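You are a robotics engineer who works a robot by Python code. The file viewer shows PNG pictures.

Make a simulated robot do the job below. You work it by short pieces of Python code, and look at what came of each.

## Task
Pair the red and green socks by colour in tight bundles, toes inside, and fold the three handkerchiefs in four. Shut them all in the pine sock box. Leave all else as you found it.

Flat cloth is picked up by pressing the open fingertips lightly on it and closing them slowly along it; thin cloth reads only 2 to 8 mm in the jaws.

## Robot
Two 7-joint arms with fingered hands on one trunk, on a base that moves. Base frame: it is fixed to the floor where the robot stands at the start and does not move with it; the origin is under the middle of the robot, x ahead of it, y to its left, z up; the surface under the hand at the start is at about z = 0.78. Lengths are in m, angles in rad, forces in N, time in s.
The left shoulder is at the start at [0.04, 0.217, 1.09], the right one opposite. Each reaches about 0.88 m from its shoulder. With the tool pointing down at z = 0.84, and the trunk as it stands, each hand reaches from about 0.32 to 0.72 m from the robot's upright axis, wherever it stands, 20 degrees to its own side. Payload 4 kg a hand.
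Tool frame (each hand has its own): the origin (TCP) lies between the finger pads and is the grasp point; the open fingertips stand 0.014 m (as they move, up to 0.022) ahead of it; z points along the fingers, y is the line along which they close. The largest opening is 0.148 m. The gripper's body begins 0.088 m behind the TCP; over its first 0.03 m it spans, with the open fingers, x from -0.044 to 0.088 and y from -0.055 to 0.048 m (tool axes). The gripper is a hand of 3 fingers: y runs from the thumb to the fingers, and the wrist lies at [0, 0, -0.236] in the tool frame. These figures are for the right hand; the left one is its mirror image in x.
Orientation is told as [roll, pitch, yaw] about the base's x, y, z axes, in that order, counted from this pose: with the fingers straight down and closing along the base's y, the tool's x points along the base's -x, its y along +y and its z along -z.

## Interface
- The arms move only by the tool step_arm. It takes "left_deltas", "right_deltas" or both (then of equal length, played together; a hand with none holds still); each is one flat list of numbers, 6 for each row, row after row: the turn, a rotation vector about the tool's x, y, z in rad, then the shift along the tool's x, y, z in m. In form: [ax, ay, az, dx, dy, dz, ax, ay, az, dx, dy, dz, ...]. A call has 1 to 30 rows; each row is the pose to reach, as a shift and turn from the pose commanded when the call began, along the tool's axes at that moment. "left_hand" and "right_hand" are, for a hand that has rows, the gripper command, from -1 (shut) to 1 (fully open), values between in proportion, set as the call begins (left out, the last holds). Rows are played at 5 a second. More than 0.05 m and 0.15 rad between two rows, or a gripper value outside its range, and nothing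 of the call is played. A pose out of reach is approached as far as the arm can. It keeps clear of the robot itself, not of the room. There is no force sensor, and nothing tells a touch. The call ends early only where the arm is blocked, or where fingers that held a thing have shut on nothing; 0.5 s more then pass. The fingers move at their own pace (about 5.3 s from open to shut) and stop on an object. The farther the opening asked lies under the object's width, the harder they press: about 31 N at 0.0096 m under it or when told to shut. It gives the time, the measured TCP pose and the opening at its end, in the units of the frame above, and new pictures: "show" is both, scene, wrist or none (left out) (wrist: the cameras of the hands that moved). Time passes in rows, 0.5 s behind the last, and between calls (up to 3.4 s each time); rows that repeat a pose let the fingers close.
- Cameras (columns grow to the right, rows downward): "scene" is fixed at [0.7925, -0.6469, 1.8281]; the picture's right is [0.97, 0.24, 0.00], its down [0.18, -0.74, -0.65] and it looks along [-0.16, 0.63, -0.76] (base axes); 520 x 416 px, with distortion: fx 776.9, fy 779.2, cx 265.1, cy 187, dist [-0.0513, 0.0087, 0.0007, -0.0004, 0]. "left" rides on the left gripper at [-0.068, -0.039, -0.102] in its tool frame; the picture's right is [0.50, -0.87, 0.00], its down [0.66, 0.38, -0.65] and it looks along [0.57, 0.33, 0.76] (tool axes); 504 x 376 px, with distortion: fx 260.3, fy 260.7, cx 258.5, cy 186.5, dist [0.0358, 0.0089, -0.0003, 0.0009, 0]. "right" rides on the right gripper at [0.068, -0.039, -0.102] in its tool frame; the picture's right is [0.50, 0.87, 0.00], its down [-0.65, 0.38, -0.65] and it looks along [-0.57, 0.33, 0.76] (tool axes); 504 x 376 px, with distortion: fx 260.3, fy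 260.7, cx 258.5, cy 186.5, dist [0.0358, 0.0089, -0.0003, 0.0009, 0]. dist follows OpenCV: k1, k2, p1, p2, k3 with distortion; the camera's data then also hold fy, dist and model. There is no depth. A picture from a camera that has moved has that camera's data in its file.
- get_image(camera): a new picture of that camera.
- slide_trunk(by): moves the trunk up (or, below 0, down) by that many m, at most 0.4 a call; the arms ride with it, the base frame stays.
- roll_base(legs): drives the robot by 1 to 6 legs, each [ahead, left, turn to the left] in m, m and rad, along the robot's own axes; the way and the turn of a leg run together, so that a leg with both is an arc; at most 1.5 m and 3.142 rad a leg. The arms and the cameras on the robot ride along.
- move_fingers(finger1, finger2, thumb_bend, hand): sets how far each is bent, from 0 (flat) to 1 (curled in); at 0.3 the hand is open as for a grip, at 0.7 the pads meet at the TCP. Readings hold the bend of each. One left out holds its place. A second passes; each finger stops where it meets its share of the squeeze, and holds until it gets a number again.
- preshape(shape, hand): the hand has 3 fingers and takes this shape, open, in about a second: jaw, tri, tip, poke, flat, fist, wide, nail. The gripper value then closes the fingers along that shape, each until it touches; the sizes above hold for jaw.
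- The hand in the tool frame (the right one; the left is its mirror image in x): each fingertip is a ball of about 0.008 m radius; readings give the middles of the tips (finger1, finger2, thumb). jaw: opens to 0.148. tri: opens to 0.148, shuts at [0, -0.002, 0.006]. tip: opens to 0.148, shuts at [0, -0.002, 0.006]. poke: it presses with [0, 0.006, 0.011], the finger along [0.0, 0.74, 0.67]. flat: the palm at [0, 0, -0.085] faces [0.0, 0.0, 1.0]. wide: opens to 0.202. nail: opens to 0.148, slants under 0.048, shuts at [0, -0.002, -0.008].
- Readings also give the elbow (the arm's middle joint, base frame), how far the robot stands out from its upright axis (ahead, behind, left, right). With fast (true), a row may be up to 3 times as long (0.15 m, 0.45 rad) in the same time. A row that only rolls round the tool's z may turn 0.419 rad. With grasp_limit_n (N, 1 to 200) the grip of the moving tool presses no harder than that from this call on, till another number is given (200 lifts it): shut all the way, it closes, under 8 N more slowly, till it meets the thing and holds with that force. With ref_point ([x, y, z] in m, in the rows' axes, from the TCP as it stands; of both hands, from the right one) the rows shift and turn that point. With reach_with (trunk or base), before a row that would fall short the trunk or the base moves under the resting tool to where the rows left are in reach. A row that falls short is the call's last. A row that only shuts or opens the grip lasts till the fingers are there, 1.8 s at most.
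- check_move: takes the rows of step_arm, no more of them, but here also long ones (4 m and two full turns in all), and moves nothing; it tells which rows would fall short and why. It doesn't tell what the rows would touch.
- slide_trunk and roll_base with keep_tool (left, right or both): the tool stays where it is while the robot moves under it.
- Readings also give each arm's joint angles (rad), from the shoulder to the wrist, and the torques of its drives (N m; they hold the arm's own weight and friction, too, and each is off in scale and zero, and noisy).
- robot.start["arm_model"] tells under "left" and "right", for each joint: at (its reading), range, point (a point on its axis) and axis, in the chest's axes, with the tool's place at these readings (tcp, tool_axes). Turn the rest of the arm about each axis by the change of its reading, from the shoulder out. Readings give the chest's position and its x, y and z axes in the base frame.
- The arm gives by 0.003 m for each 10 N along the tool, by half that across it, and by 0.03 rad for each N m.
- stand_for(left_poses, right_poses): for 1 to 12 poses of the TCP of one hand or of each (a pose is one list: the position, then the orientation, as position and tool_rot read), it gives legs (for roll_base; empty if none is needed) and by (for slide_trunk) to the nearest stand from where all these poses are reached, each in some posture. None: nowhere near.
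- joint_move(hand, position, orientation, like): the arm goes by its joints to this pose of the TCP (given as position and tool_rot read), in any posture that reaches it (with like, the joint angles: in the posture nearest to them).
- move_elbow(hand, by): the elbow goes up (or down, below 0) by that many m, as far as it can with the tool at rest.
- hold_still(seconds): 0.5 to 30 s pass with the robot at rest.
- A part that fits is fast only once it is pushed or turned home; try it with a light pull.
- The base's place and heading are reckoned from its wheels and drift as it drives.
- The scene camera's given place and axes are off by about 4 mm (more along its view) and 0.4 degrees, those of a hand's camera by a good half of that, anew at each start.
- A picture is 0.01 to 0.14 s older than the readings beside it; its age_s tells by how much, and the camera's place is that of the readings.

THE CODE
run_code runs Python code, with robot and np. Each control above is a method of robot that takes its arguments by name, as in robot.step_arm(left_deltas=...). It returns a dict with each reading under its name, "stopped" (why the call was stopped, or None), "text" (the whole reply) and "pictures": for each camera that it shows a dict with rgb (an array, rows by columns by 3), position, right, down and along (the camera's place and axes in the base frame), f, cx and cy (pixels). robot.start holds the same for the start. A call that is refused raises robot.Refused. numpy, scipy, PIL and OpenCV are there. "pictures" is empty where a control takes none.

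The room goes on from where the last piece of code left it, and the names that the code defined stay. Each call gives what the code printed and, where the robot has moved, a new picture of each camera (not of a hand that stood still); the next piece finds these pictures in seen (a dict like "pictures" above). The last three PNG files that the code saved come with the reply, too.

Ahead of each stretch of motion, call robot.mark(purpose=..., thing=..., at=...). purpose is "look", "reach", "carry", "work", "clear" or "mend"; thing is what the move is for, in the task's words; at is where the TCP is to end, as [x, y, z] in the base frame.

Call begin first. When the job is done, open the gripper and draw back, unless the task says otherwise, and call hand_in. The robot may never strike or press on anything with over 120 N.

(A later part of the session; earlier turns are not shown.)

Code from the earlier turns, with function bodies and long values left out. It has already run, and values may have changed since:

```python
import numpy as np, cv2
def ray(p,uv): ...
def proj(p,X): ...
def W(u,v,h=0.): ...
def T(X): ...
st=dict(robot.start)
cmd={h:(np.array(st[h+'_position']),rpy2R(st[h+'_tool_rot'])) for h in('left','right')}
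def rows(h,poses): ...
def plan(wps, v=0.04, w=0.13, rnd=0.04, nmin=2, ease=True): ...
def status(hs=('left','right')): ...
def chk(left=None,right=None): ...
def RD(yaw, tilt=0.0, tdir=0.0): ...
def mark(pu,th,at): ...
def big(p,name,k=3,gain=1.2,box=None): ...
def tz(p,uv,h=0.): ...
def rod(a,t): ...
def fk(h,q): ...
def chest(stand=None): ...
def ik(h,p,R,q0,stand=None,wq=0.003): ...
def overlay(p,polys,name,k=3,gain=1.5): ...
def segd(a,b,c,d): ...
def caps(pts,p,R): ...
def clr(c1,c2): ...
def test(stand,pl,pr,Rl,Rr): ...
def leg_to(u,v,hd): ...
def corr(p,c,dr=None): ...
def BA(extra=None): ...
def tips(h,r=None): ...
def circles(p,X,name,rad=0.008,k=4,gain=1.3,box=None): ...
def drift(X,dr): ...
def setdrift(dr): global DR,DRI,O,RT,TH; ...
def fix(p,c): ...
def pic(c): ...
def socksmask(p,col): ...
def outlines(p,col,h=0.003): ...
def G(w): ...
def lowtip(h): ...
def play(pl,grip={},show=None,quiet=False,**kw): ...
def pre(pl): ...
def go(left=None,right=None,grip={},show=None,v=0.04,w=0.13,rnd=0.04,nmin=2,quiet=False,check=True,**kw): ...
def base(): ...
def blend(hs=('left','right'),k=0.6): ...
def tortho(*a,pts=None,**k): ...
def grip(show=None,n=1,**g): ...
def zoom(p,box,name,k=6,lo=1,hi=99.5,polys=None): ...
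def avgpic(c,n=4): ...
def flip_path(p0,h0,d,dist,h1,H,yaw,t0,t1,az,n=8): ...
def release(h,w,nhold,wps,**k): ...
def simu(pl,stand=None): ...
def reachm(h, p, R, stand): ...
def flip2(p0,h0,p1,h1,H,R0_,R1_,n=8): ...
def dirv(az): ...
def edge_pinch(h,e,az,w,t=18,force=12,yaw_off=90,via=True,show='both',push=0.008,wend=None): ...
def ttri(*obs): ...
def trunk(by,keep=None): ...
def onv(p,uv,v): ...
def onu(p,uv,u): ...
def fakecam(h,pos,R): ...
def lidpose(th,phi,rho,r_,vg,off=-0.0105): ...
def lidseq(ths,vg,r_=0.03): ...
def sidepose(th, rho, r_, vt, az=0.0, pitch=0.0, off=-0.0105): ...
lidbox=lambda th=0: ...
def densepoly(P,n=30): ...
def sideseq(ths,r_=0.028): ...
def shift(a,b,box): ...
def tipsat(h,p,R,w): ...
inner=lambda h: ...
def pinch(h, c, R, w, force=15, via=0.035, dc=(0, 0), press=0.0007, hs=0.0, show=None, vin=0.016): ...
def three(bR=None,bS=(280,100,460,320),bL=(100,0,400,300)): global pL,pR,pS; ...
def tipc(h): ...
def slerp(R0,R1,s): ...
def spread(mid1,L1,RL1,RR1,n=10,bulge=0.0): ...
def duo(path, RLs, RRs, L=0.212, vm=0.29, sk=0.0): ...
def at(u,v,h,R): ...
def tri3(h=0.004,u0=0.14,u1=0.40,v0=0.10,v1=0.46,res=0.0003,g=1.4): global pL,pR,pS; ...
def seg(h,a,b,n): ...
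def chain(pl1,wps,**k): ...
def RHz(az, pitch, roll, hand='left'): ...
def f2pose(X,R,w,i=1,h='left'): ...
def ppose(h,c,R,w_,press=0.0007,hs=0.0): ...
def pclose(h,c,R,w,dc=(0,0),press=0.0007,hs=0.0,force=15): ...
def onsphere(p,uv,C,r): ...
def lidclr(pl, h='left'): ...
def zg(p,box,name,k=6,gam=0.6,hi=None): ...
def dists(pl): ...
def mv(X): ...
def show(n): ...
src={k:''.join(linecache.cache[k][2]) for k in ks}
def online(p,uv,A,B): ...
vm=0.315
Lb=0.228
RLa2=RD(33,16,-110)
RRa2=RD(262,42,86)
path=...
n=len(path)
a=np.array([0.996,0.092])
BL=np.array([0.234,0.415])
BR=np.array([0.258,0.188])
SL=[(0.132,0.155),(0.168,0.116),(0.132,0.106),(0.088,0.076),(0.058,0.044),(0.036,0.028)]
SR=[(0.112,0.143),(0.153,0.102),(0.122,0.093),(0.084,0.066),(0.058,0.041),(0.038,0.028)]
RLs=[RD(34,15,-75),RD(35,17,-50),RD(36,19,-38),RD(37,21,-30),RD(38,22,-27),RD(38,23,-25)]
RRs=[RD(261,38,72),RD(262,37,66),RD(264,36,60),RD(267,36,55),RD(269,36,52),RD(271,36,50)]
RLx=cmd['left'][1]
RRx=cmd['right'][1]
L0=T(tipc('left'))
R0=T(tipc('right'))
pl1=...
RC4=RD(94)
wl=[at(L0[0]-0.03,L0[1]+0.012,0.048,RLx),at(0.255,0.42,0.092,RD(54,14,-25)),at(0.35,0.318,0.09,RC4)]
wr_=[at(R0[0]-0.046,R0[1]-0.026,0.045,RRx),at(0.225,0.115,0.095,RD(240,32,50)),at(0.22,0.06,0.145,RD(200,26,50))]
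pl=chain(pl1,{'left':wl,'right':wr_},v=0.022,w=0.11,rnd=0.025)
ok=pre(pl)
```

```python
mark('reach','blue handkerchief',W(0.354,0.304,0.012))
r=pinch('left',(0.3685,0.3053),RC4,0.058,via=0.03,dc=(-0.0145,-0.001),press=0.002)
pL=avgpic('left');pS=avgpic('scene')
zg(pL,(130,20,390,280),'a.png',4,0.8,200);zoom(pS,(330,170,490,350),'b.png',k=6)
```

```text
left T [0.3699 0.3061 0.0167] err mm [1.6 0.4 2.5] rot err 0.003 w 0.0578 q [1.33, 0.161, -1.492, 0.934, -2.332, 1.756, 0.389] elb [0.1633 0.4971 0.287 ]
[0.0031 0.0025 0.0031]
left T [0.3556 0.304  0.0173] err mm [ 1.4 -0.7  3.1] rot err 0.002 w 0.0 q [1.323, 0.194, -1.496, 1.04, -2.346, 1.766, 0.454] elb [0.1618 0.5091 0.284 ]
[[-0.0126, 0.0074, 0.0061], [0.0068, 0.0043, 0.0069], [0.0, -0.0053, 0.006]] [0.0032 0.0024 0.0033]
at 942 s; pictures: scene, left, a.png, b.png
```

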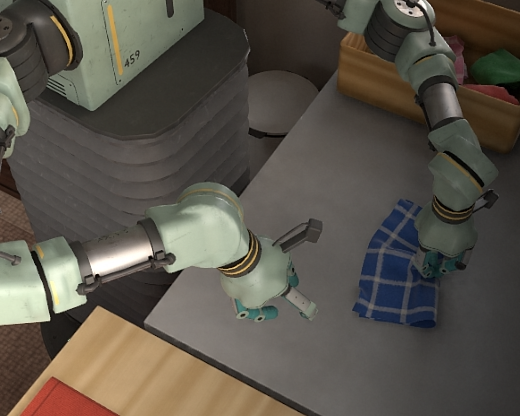

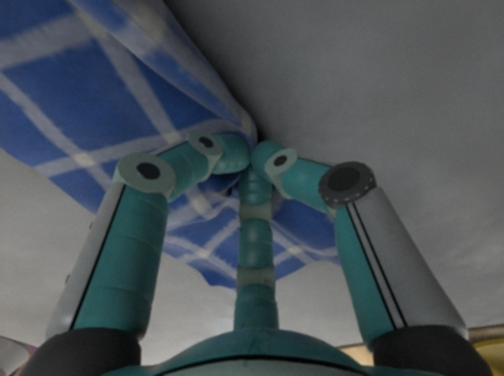

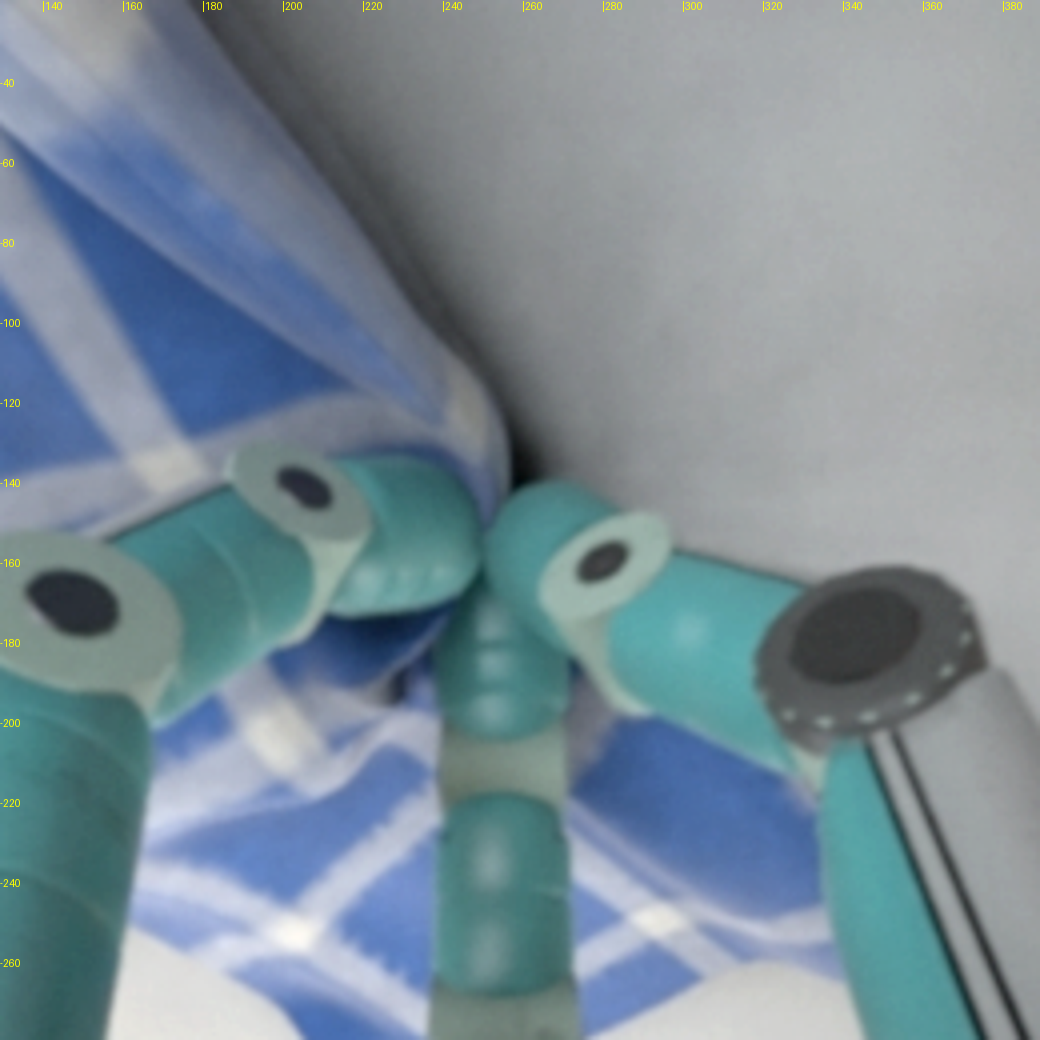

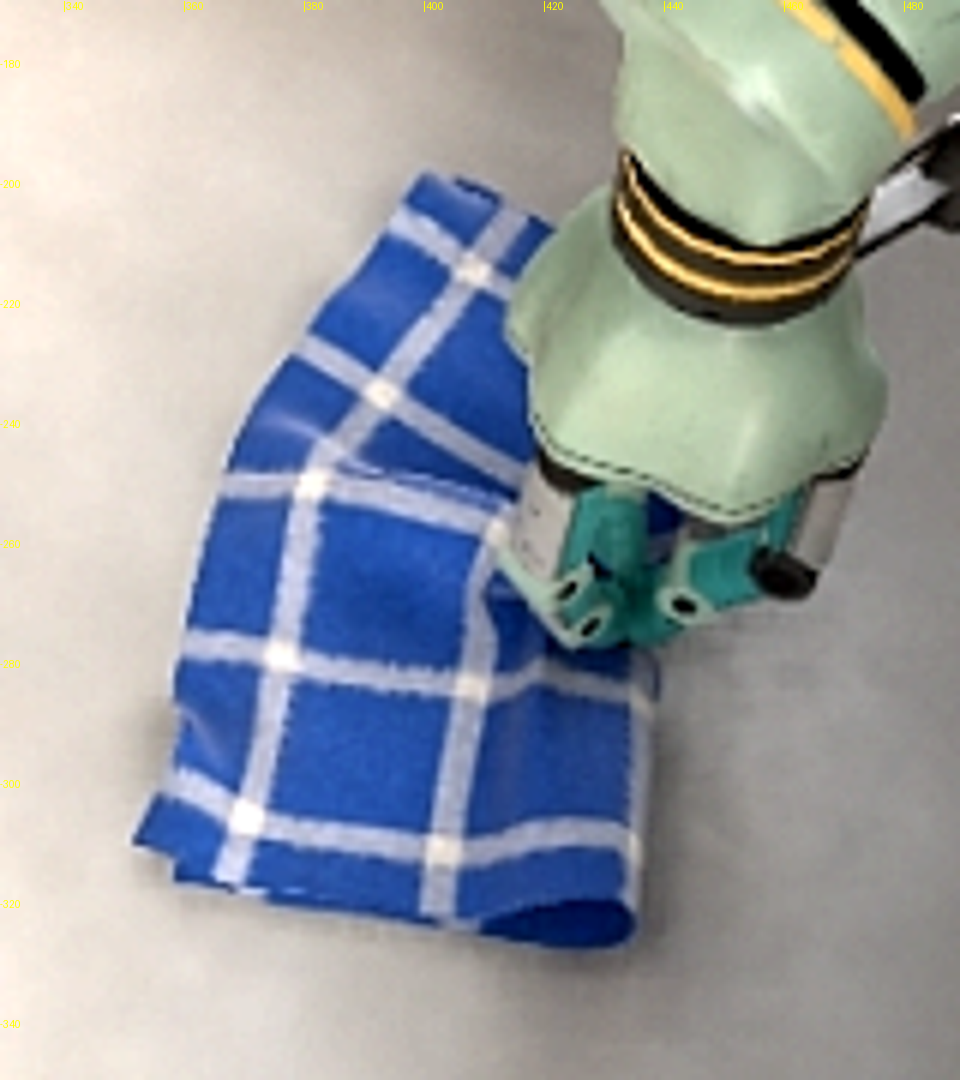

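```python
zg(pL,(190,110,310,230),'a.png',9,0.55,170);zg(pS,(400,235,460,295),'b.png',16,0.7,160)
print(st['left_fingertips'],{k:v for k,v in st.items() if 'left' in k and ('bend' in k or 'torq' in k or 'open' in k)})
for n in (123,124): print(src['code%d'%n][:900])
```

```text
[[-0.0126, 0.0074, 0.0061], [0.0068, 0.0043, 0.0069], [0.0, -0.0053, 0.006]] {'left_bend': [0.66, 0.69, 0.7], 'left_joint torques': [18.95, 1.39, 3.19, -0.21, -0.22, 0.02, -0.08]}
pinch('left',(0.3535,0.2685),RC,0.0475,force=15,via=0,dc=(-0.012,0),press=0.002)
pL=avgpic('left');zoom(pL,(100,0,420,260),'a.png',k=3)
pS=avgpic('scene');zoom(pS,(310,180,480,340),'c.png',k=6)

mark('work','orange handkerchief',W(0.36,0.27,0.09))
go(left=[at(0.345,0.2685,0.04,RC),at(0.358,0.269,0.085,RC)],v=0.014,rnd=0.02)
pL=avgpic('left');zoom(pL,(0,0,420,300),'a.png',k=3)
pR=avgpic('right');zoom(pR,(0,0,220,180),'b.png',k=5)
pS=avgpic('scene');zoom(pS,(310,180,480,340),'c.png',k=6)
at 942 s; pictures: a.png, b.png
```

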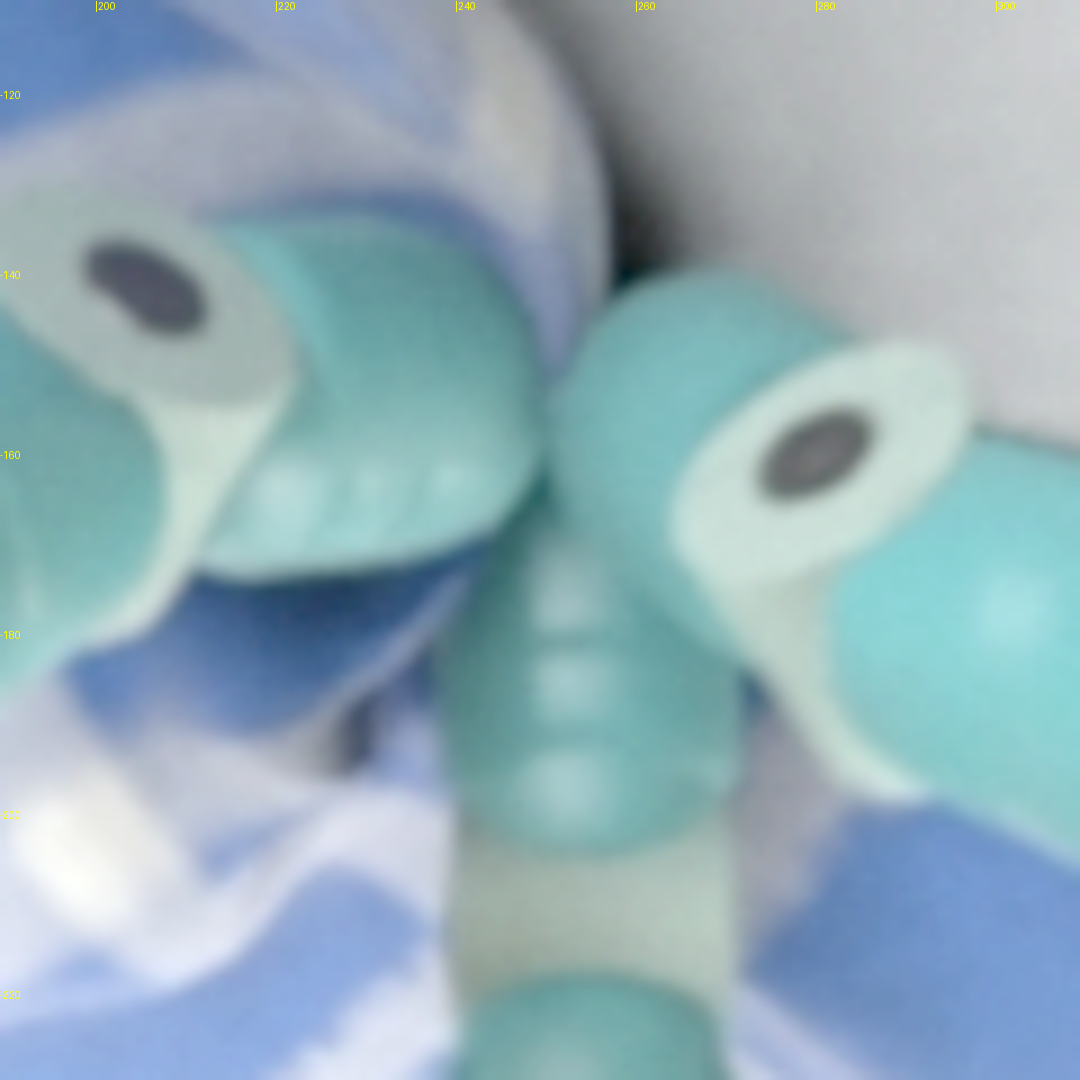

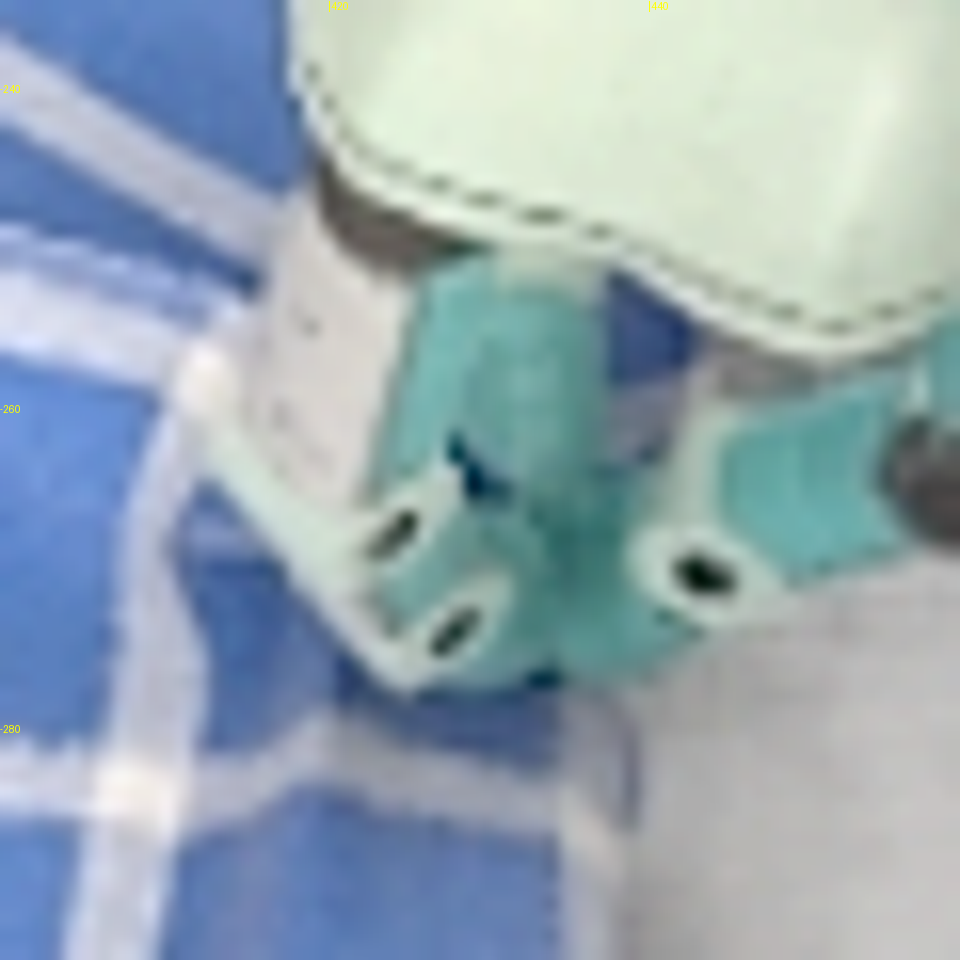

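```python
mark('work','blue handkerchief',W(0.357,0.3045,0.042))
go(left=at(0.357,0.3045,0.042,RC4),v=0.009)
print(st['left_fingertips'])
pL=avgpic('left');pS=avgpic('scene')
zg(pL,(110,0,410,300),'a.png',4,0.8,200);zoom(pS,(330,170,490,350),'b.png',k=6)
```

```text
left T [0.358  0.3053 0.0483] err mm [1.2 0.5 0.3] rot err 0.003 w 0.0 q [1.381, 0.206, -1.501, 1.07, -2.325, 1.819, 0.445] elb [0.1669 0.5137 0.305 ]
[[-0.011, 0.0068, 0.0048], [0.0035, 0.0041, 0.0066], [0.0003, -0.0051, 0.0075]]
at 944 s; pictures: scene, left, a.png, b.png
```

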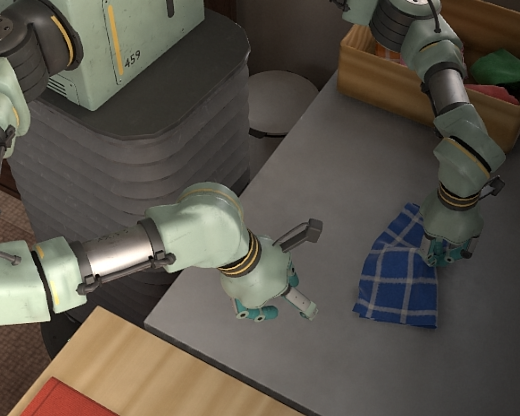

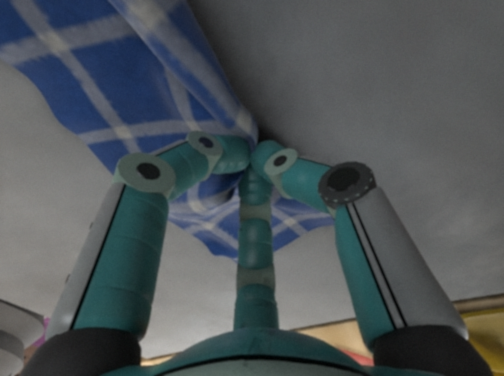

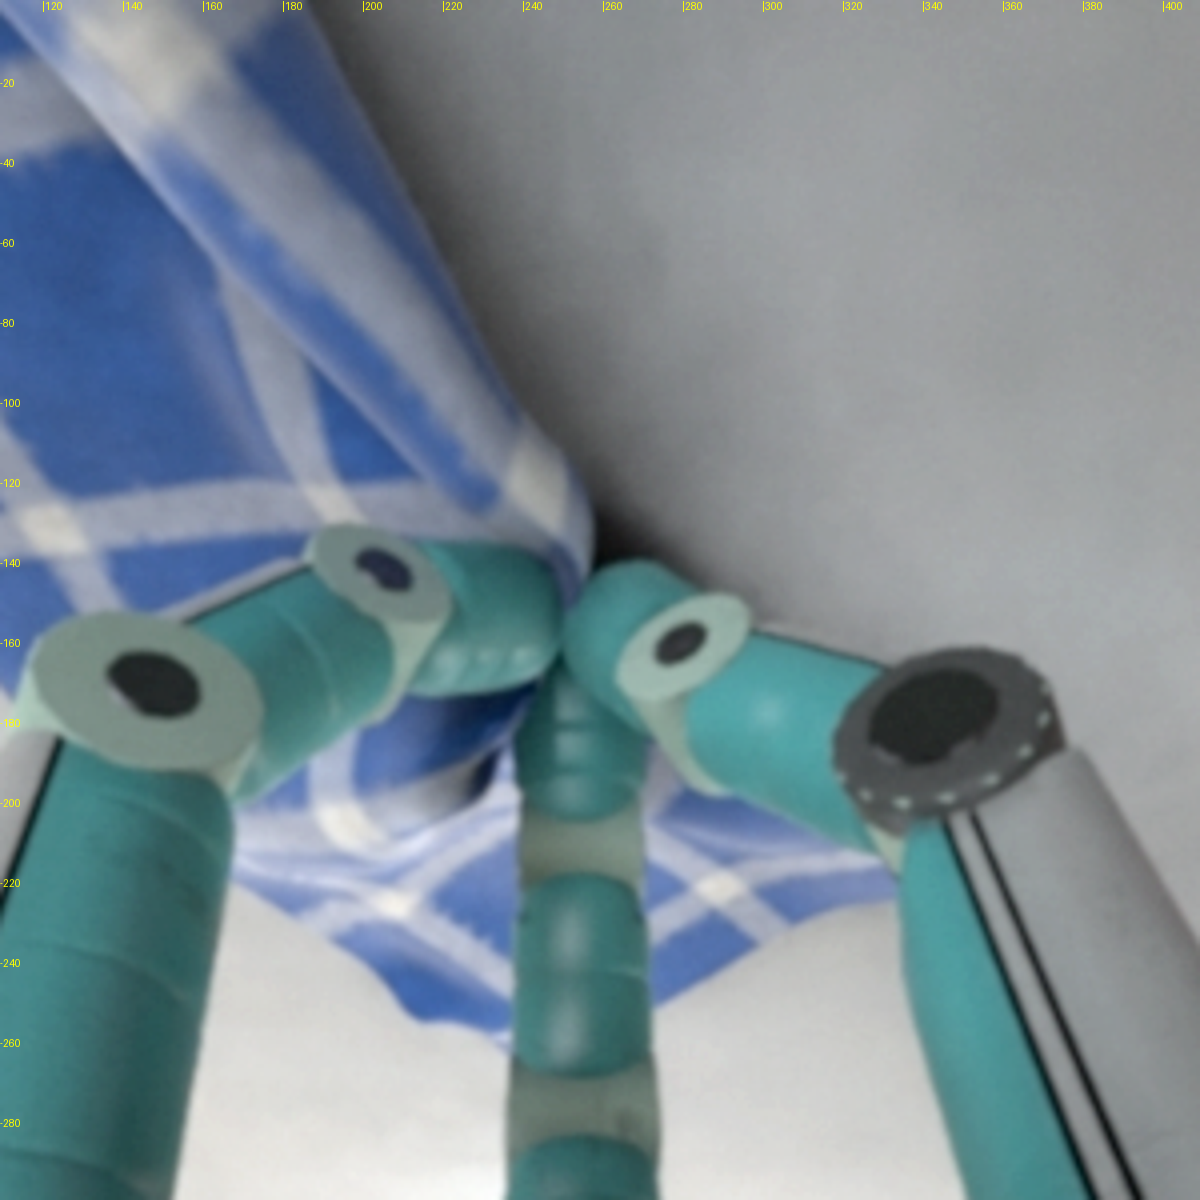

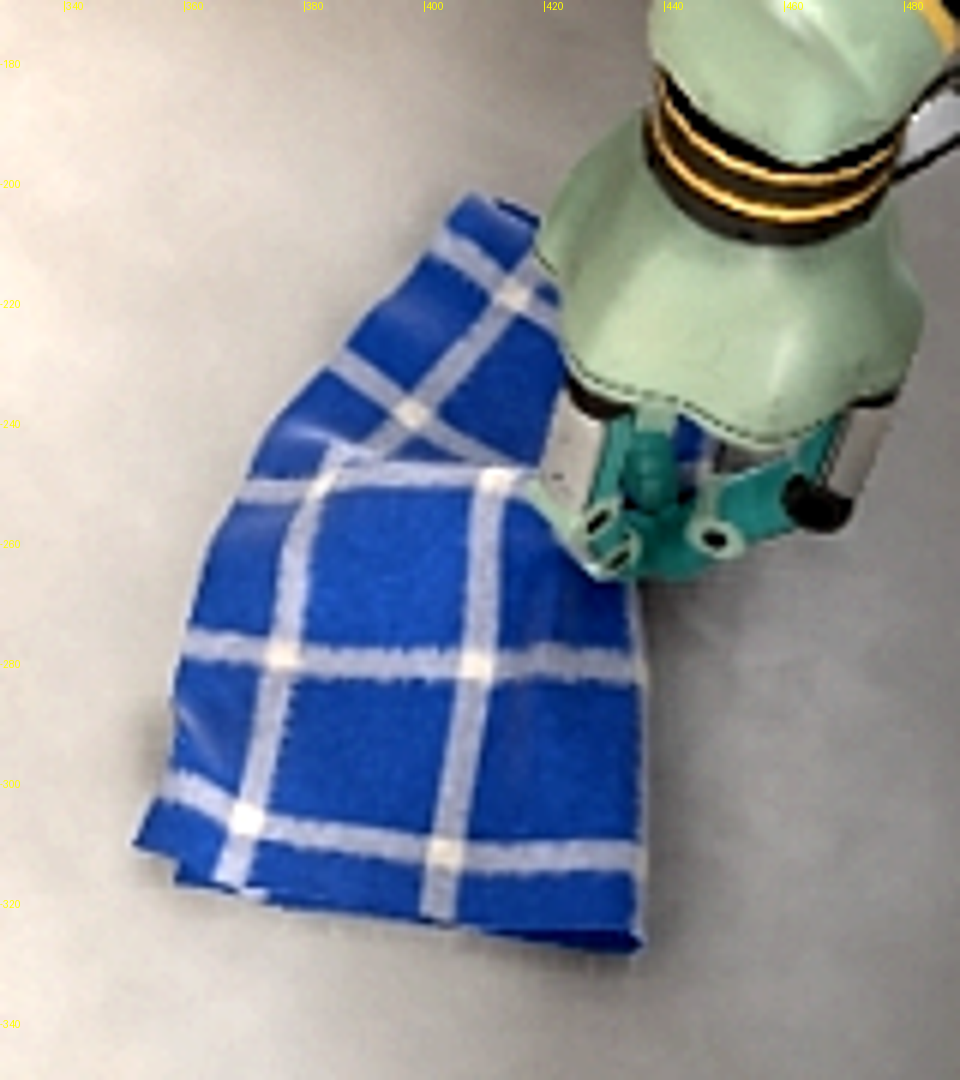

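```python
wl=[at(0.366,0.305,0.085,RD(94,5,4)),at(0.372,0.305,0.14,RD(94,11,4)),at(0.352,0.312,0.21,RD(94,16,4))]
pl=plan({'left':wl},v=0.014,w=0.08,rnd=0.02);ok=pre(pl);print(ok,len(pl['left']));lidclr(pl)
if ok:
    mark('work','blue handkerchief',wl[-1][0]);play(pl);print(st['left_fingertips'])
    pL=avgpic('left');pS=avgpic('scene');pR=avgpic('right')
    zg(pL,(110,0,410,300),'a.png',4,0.8,200);zoom(pS,(360,110,520,310),'b.png',k=6)
```

```text
True 15
[(193, 151, 0), (192, 154, 0), (192, 159, 0), (192, 164, 0), (192, 170, 0), (193, 176, 0), (194, 182, 0), (195, 188, 0), (195, 194, 0), (196, 200, 0), (197, 206, 0), (198, 212, 0), (199, 215, 0), (201, 218, 0), (201, 219, 0)]
[ 1.66  0.34 -1.48  1.48 -2.41  1.97  0.63]
left T [0.3509 0.3127 0.2159] err mm [0.7 0.7 0.1] rot err 0.003 w 0.0 q [1.653, 0.34, -1.478, 1.501, -2.428, 1.983, 0.646] elb [0.1656 0.5622 0.403 ]
[[-0.011, 0.0068, 0.0048], [0.0037, 0.0047, 0.0061], [0.0003, -0.0051, 0.0075]]
at 948 s; pictures: scene, left, a.png, b.png
```

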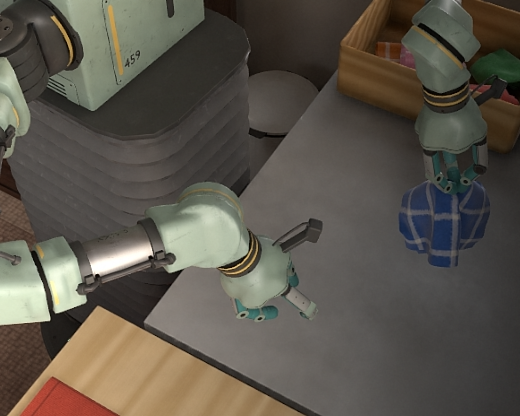

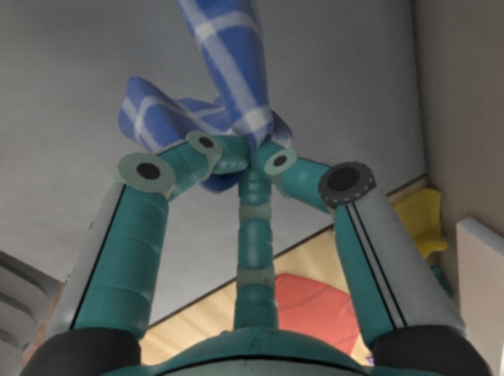

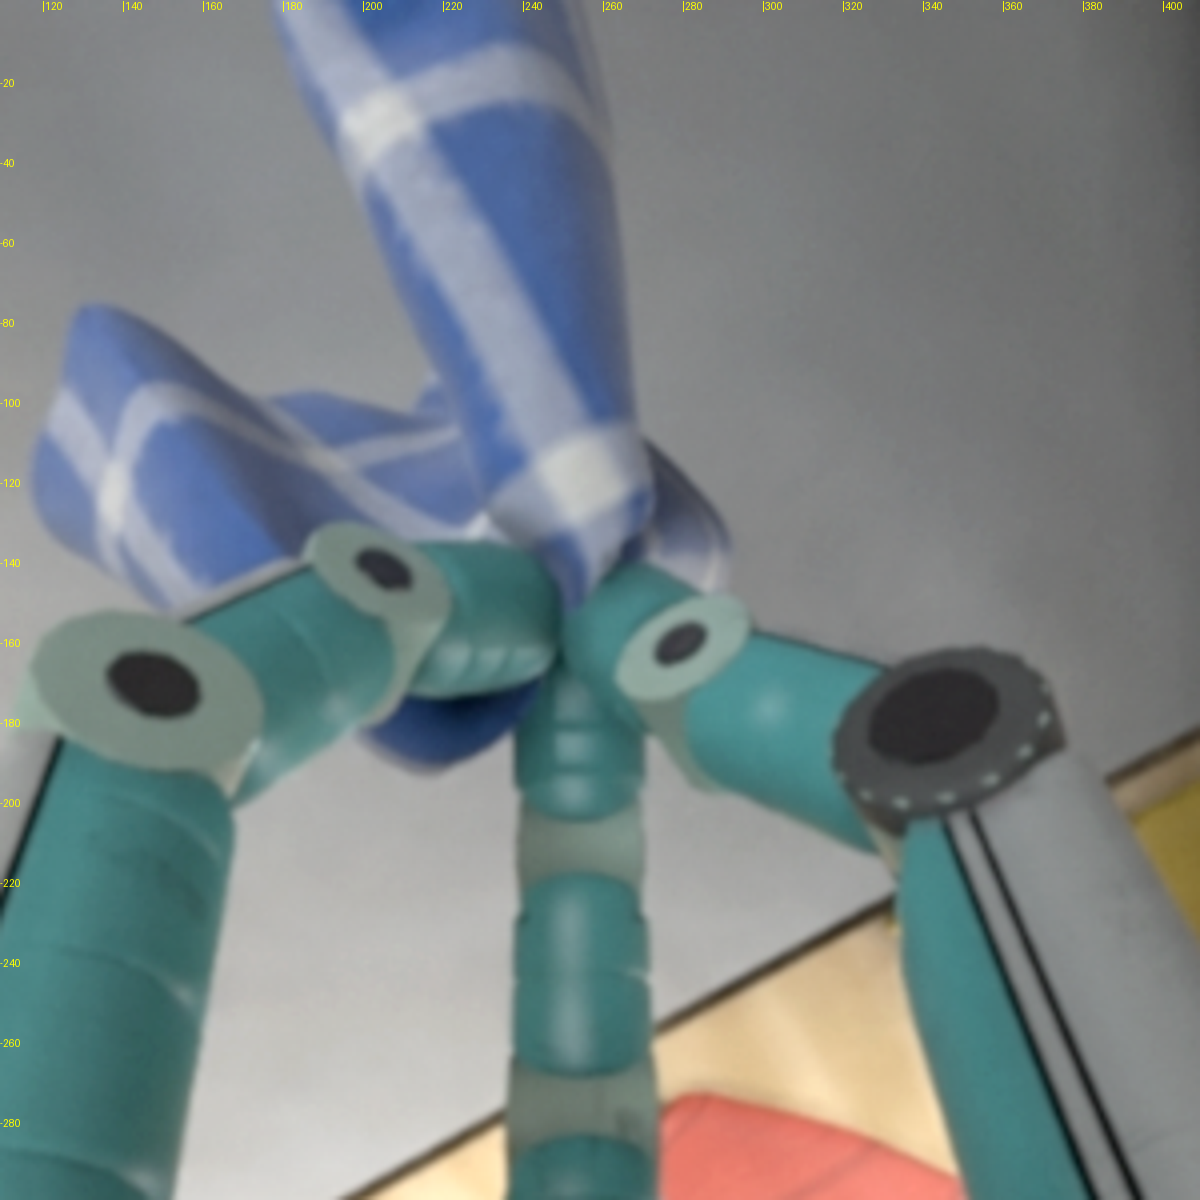

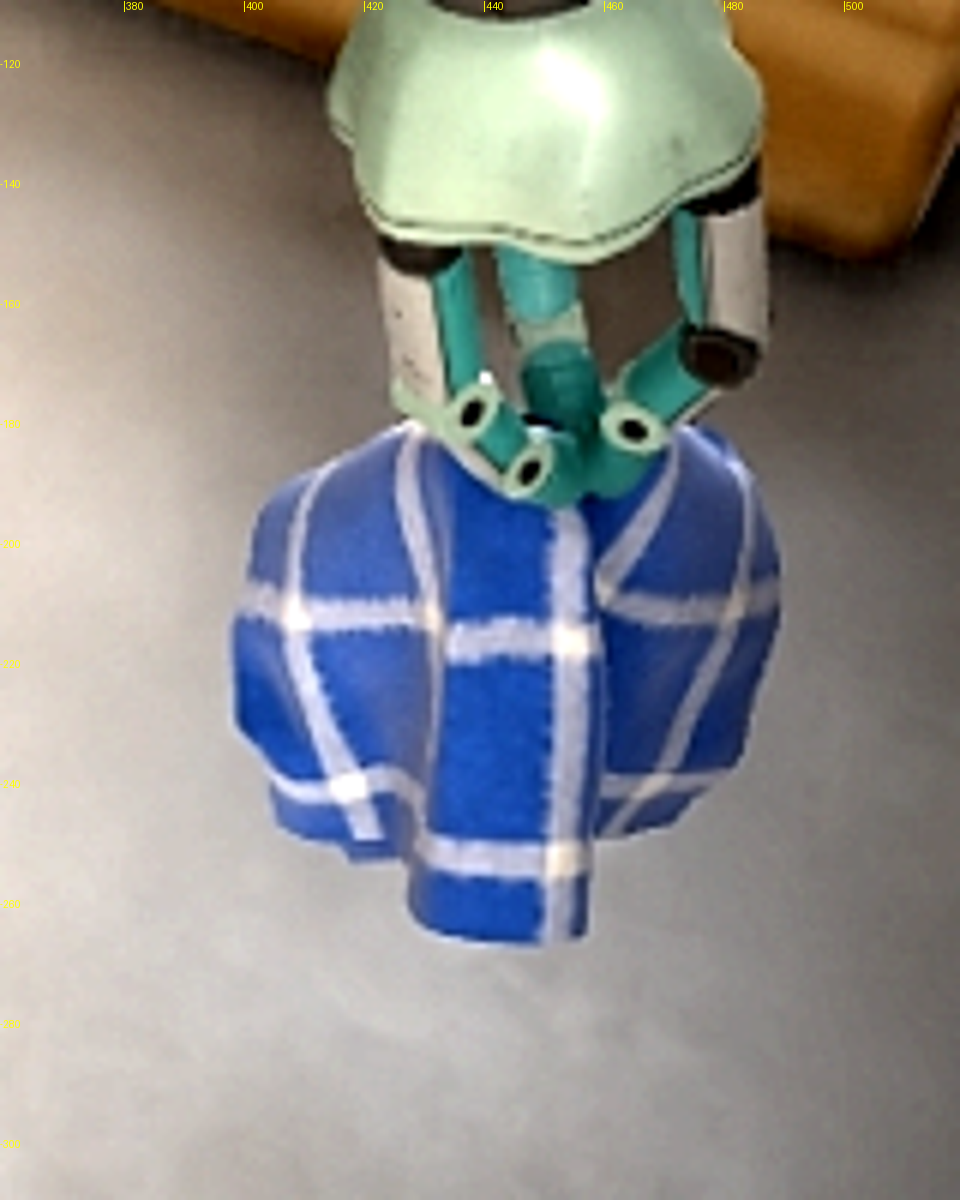

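```python
def onsph(p,uv,C,r):
    o=np.array(p['position']);d=np.array(ray(p,uv)).reshape(-1)[-3:];d=d/np.linalg.norm(d)
    b=d@(C-o);D=b*b-(np.linalg.norm(C-o)**2-r*r)
    return [T(o+d*(b+s*np.sqrt(max(D,0)))) for s in(-1,1)],D>0
C=tipc('left');Tc=T(C);print(Tc)
def rep(n,p,uv,r):
    Xs,ok=onsph(p,uv,C,r)
    for X in Xs:
        d=X-Tc;print(n,ok,X.round(3),'az',round(np.degrees(np.arctan2(d[1],d[0]))),'drop',round(np.degrees(np.arctan2(-d[2],np.hypot(*d[:2])))),'S',proj(pS,W(*X)[None]).round(0),'L',proj(pL,W(*X)[None]).round(0))
rep('R crease end',pS,(454,267),0.122)
rep('R crease x2',pS,(453,253),0.10)
rep('R crease x1',pS,(454,216),0.048)
rep('L crease x2',pL,(204,30),0.088)
rep('L crease x1',pL,(254,115),0.038)
rep('fold end',pL,(130,76),0.125)
rep('fold end2',pL,(122,98),0.12)
rep('fold S',pS,(400,210),0.12)
rep('R tip',pS,(405,248),0.17)
rep('L side',pS,(489,208),0.125)
zoom(pL,(60,0,330,200),'c.png',k=4)
```

```text
[0.352 0.312 0.21 ]
R crease end True [0.396 0.204 0.175] az -68 drop 17 S [[454. 267.]] L [[348. 217.]]
R crease end True [0.391 0.251 0.112] az -58 drop 54 S [[454. 267.]] L [[296. 147.]]
R crease x2 True [0.387 0.225 0.176] az -68 drop 20 S [[453. 253.]] L [[331. 206.]]
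R crease x2 True [0.382 0.26  0.13 ] az -60 drop 53 S [[453. 253.]] L [[291. 153.]]
R crease x1 True [0.367 0.268 0.198] az -71 drop 14 S [[454. 216.]] L [[302. 198.]]
R crease x1 True [0.363 0.295 0.167] az -57 drop 64 S [[454. 216.]] L [[267. 149.]]
L crease x2 True [0.36  0.378 0.268] az 83 drop -41 S [[486. 130.]] L [[204.  30.]]
L crease x2 True [0.365 0.371 0.146] az 78 drop 47 S [[470. 191.]] L [[204.  30.]]
L crease x1 True [0.363 0.344 0.228] az 71 drop -28 S [[474. 166.]] L [[254. 115.]]
L crease x1 True [0.366 0.324 0.177] az 40 drop 61 S [[464. 199.]] L [[254. 115.]]
fold end True [0.355 0.381 0.314] az 88 drop -57 S [[490. 104.]] L [[130.  76.]]
fold end True [0.305 0.369 0.109] az 130 drop 54 S [[429. 192.]] L [[130.  76.]]
fold end2 True [0.353 0.38  0.309] az 90 drop -56 S [[487. 107.]] L [[122.  98.]]
fold end2 True [0.293 0.361 0.118] az 141 drop 50 S [[421. 189.]] L [[122.  98.]]
fold S True [0.306 0.206 0.241] az -113 drop -15 S [[400. 210.]] L [[277. 345.]]
fold S True [0.28  0.308 0.114] az -177 drop 53 S [[400. 210.]] L [[156. 161.]]
R tip True [0.337 0.147 0.247] az -95 drop -13 S [[405. 248.]] L [[348. 363.]]
R tip True [0.304 0.295 0.048] az -160 drop 72 S [[405. 248.]] L [[189. 132.]]
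L side True [0.412 0.231 0.283] az -53 drop -36 S [[489. 208.]] L [[501. 316.]]
L side True [0.399 0.379 0.116] az 55 drop 49 S [[489. 208.]] L [[238. -16.]]
at 948 s; pictures: c.png
```

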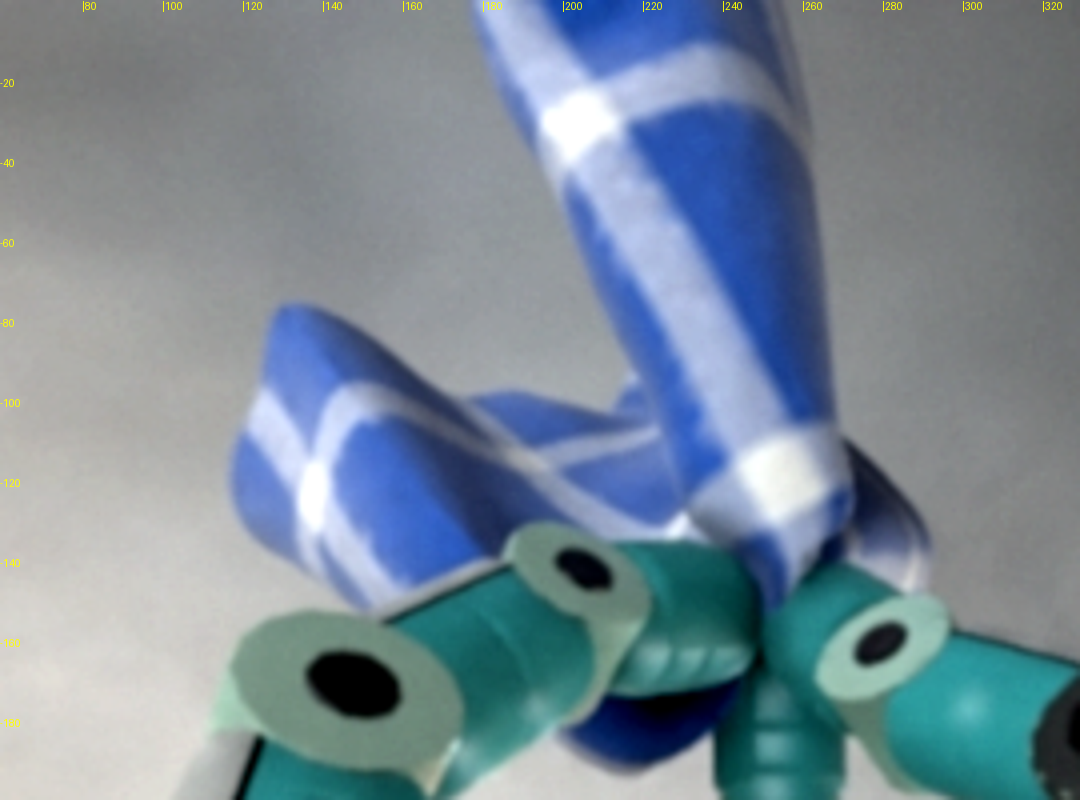

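```python
wl=[at(0.275,0.39,0.205,RD(92,36,2))]
pl=plan({'left':wl},v=0.016,w=0.06,rnd=0.02);ok=pre(pl);print(ok,len(pl['left']));lidclr(pl)
if ok:
    mark('carry','blue handkerchief',wl[-1][0]);play(pl);print(st['left_fingertips'])
```

```text
True 9
[(201, 217, 0), (201, 214, 0), (203, 211, 0), (207, 208, 0), (212, 206, 0), (217, 205, 0), (222, 204, 0), (227, 203, 0), (229, 203, 0)]
[ 1.65  0.64 -1.56  2.23 -2.79  2.03  1.  ]
left T [0.2721 0.3902 0.2101] err mm [0.7 0.1 0.2] rot err 0.006 w 0.0 q [1.74, 0.635, -1.674, 2.241, -2.716, 1.936, 1.107] elb [0.1292 0.6641 0.418 ]
[[-0.011, 0.0068, 0.0048], [0.0037, 0.0047, 0.0061], [0.0003, -0.0051, 0.0075]]
at 952 s; pictures: scene, left
```

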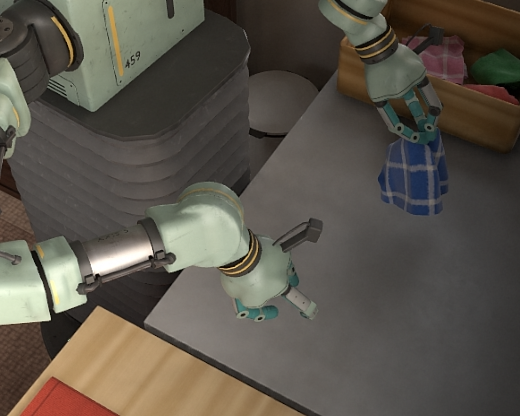

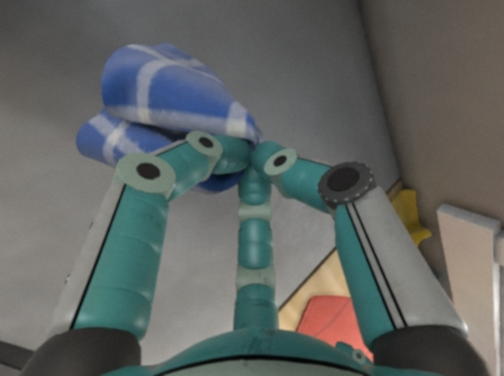

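```python
pL=avgpic('left');pS=avgpic('scene')
zg(pL,(0,0,340,300),'a.png',3,0.8,200);zoom(pS,(330,70,490,260),'b.png',k=6)
print(T(pL['position']))
```

```text
[0.2433 0.4565 0.3169]
at 952 s; pictures: a.png, b.png
```

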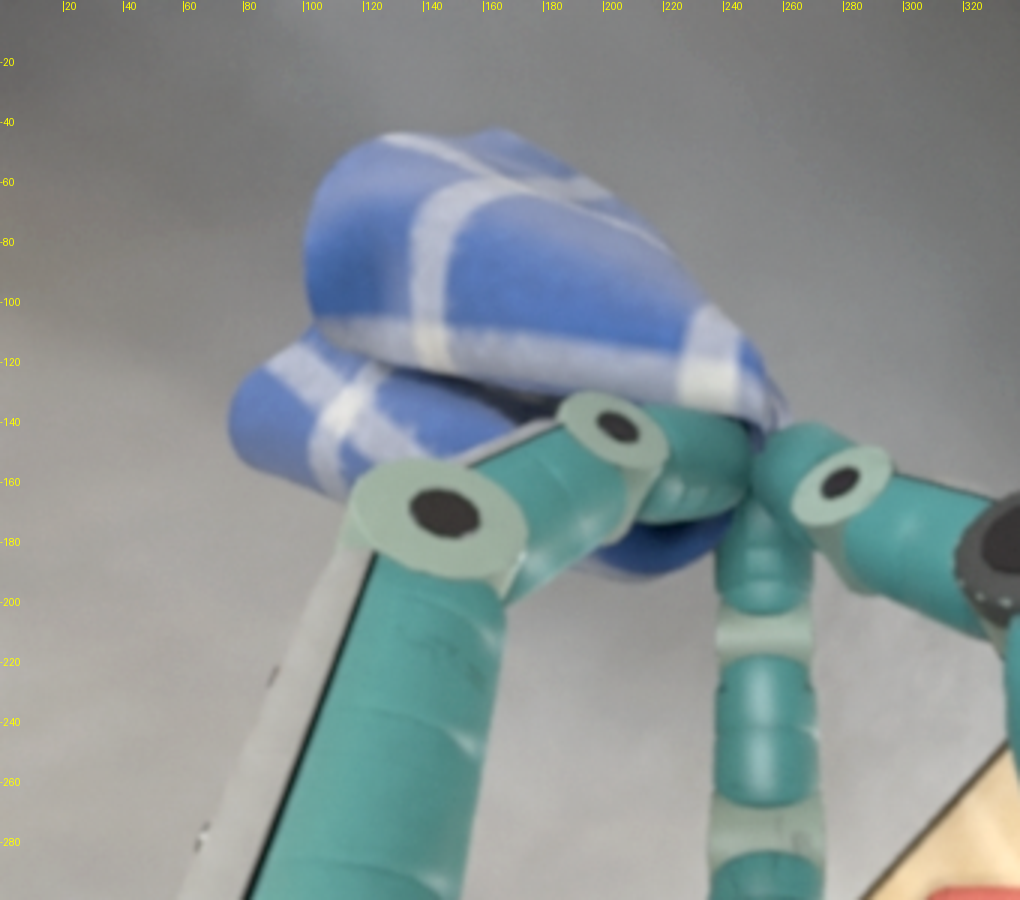

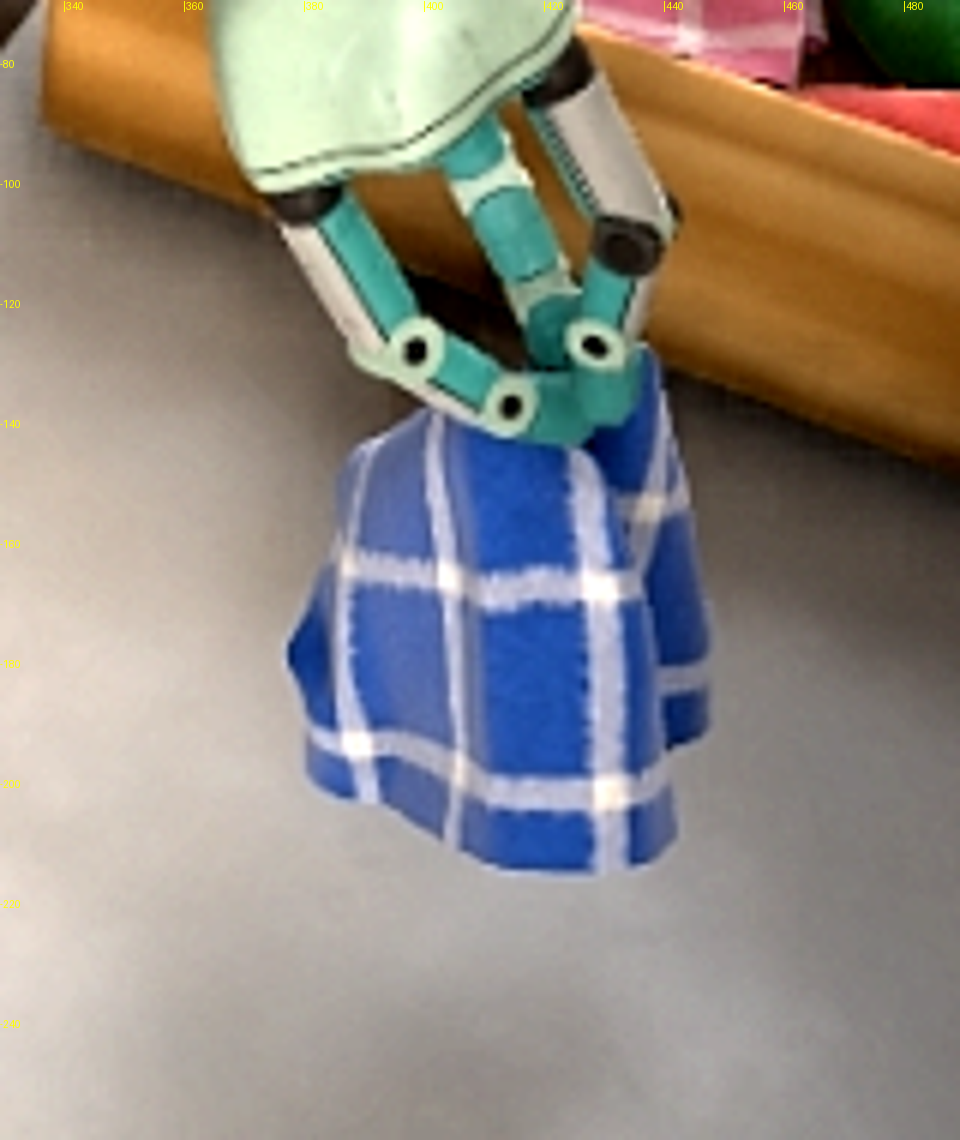

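```python
C=tipc('left');Tc=T(C);print(Tc)
def rep(n,p,uv,r):
    Xs,ok=onsph(p,uv,C,r);X=Xs[1]
    d=X-Tc;print(n,ok,X.round(3),'az',round(np.degrees(np.arctan2(d[1],d[0]))),'drop',round(np.degrees(np.arctan2(-d[2],np.hypot(*d[:2])))),'S',proj(pS,W(*X)[None]).round(0),'L',proj(pL,W(*X)[None]).round(0))
rep('R crease end',pS,(431,214),0.125)
rep('R crease x2',pS,(430,201),0.105)
rep('R crease x1',pS,(429,167),0.055)
rep('L crease x2',pL,(142,115),0.09)
rep('L crease end',pL,(104,110),0.115)
rep('L low x',pL,(170,61),0.11)
rep('L low end',pL,(128,45),0.135)
rep('fold end',pL,(80,135),0.12)
rep('fold x',pL,(114,135),0.095)
rep('R tip',pS,(383,201),0.17)
rep('low lobe',pS,(447,190),0.15)
ttri((pL,(170,61)),(pS,(437,154)));ttri((pL,(170,61)),(pS,(447,182)));ttri((pL,(163,43)),(pS,(447,190)))
```

```text
[0.275 0.39  0.205]
R crease end True [0.323 0.333 0.105] az -50 drop 53 S [[431. 214.]] L [[268. 153.]]
R crease x2 True [0.314 0.344 0.119] az -49 drop 55 S [[430. 201.]] L [[263. 153.]]
R crease x1 True [0.293 0.377 0.155] az -35 drop 66 S [[429. 167.]] L [[247. 147.]]
L crease x2 True [0.254 0.43  0.127] az 118 drop 60 S [[416. 149.]] L [[142. 115.]]
L crease end True [0.238 0.443 0.11 ] az 125 drop 56 S [[409. 147.]] L [[104. 110.]]
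L low x True [0.294 0.444 0.111] az 71 drop 59 S [[440. 159.]] L [[170.  61.]]
L low end True [0.28  0.465 0.093] az 86 drop 56 S [[435. 155.]] L [[128.  45.]]
fold end True [0.217 0.44  0.112] az 140 drop 50 S [[396. 143.]] L [[ 80. 135.]]
fold x True [0.233 0.431 0.13 ] az 136 drop 52 S [[404. 142.]] L [[114. 135.]]
R tip True [0.232 0.371 0.042] az -156 drop 74 S [[383. 201.]] L [[154. 169.]]
low lobe True [0.321 0.425 0.067] az 37 drop 67 S [[447. 190.]] L [[197.  68.]]
[0.2891 0.4436 0.1203] [array([-1.7,  3.2]), array([ 1.5, -0.1])]
[0.3099 0.4428 0.0627] [array([ 2.8, -5. ]), array([-2.9,  0.1])]
[0.3163 0.4537 0.0348] [array([-0.1,  0.2]), array([ 0.1, -0. ])]
at 952 s; pictures: none, as the robot has not moved
```

```python
wl=[at(0.17,0.45,0.215,RD(80,0,0))]
pl=plan({'left':wl},v=0.014,w=0.07,rnd=0.02);ok=pre(pl);print(ok,len(pl['left']));lidclr(pl)
if ok:
    mark('carry','blue handkerchief',wl[-1][0]);play(pl);print(st['left_fingertips'])
```

```text
True 12
[(237, 215, 0), (236, 216, 0), (235, 217, 0), (235, 216, 0), (234, 213, 0), (234, 211, 0), (234, 208, 0), (234, 206, 0), (234, 203, 0), (234, 200, 0), (235, 198, 0), (235, 197, 0)]
[ 1.79  0.81 -1.55  2.11 -2.02  2.02  0.55]
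left T [0.1708 0.4504 0.2218] err mm [0.9 0.2 0.8] rot err 0.004 w 0.0 q [1.789, 0.812, -1.555, 2.131, -2.023, 2.011, 0.567] elb [0.0927 0.7193 0.429 ]
[[-0.011, 0.0068, 0.0048], [0.0037, 0.0047, 0.0061], [0.0003, -0.0051, 0.0075]]
at 955 s; pictures: scene, left
```

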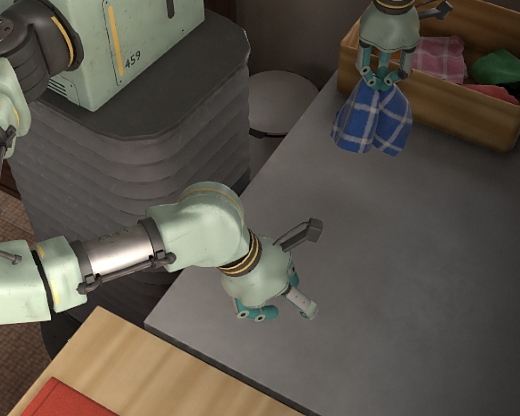

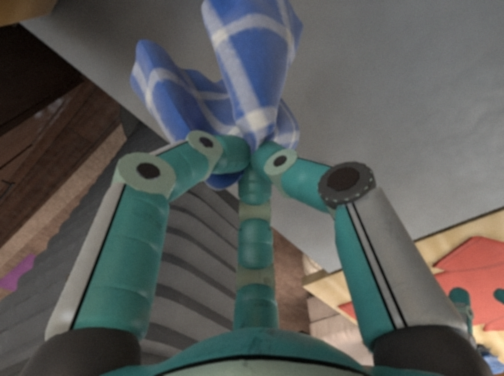

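```python
pL=avgpic('left');pS=avgpic('scene')
zg(pL,(60,0,400,280),'a.png',3,0.8,200);zoom(pS,(290,40,440,210),'b.png',k=7)
print(T(pL['position']))
```

```text
[0.2232 0.5098 0.3244]
at 955 s; pictures: a.png, b.png
```

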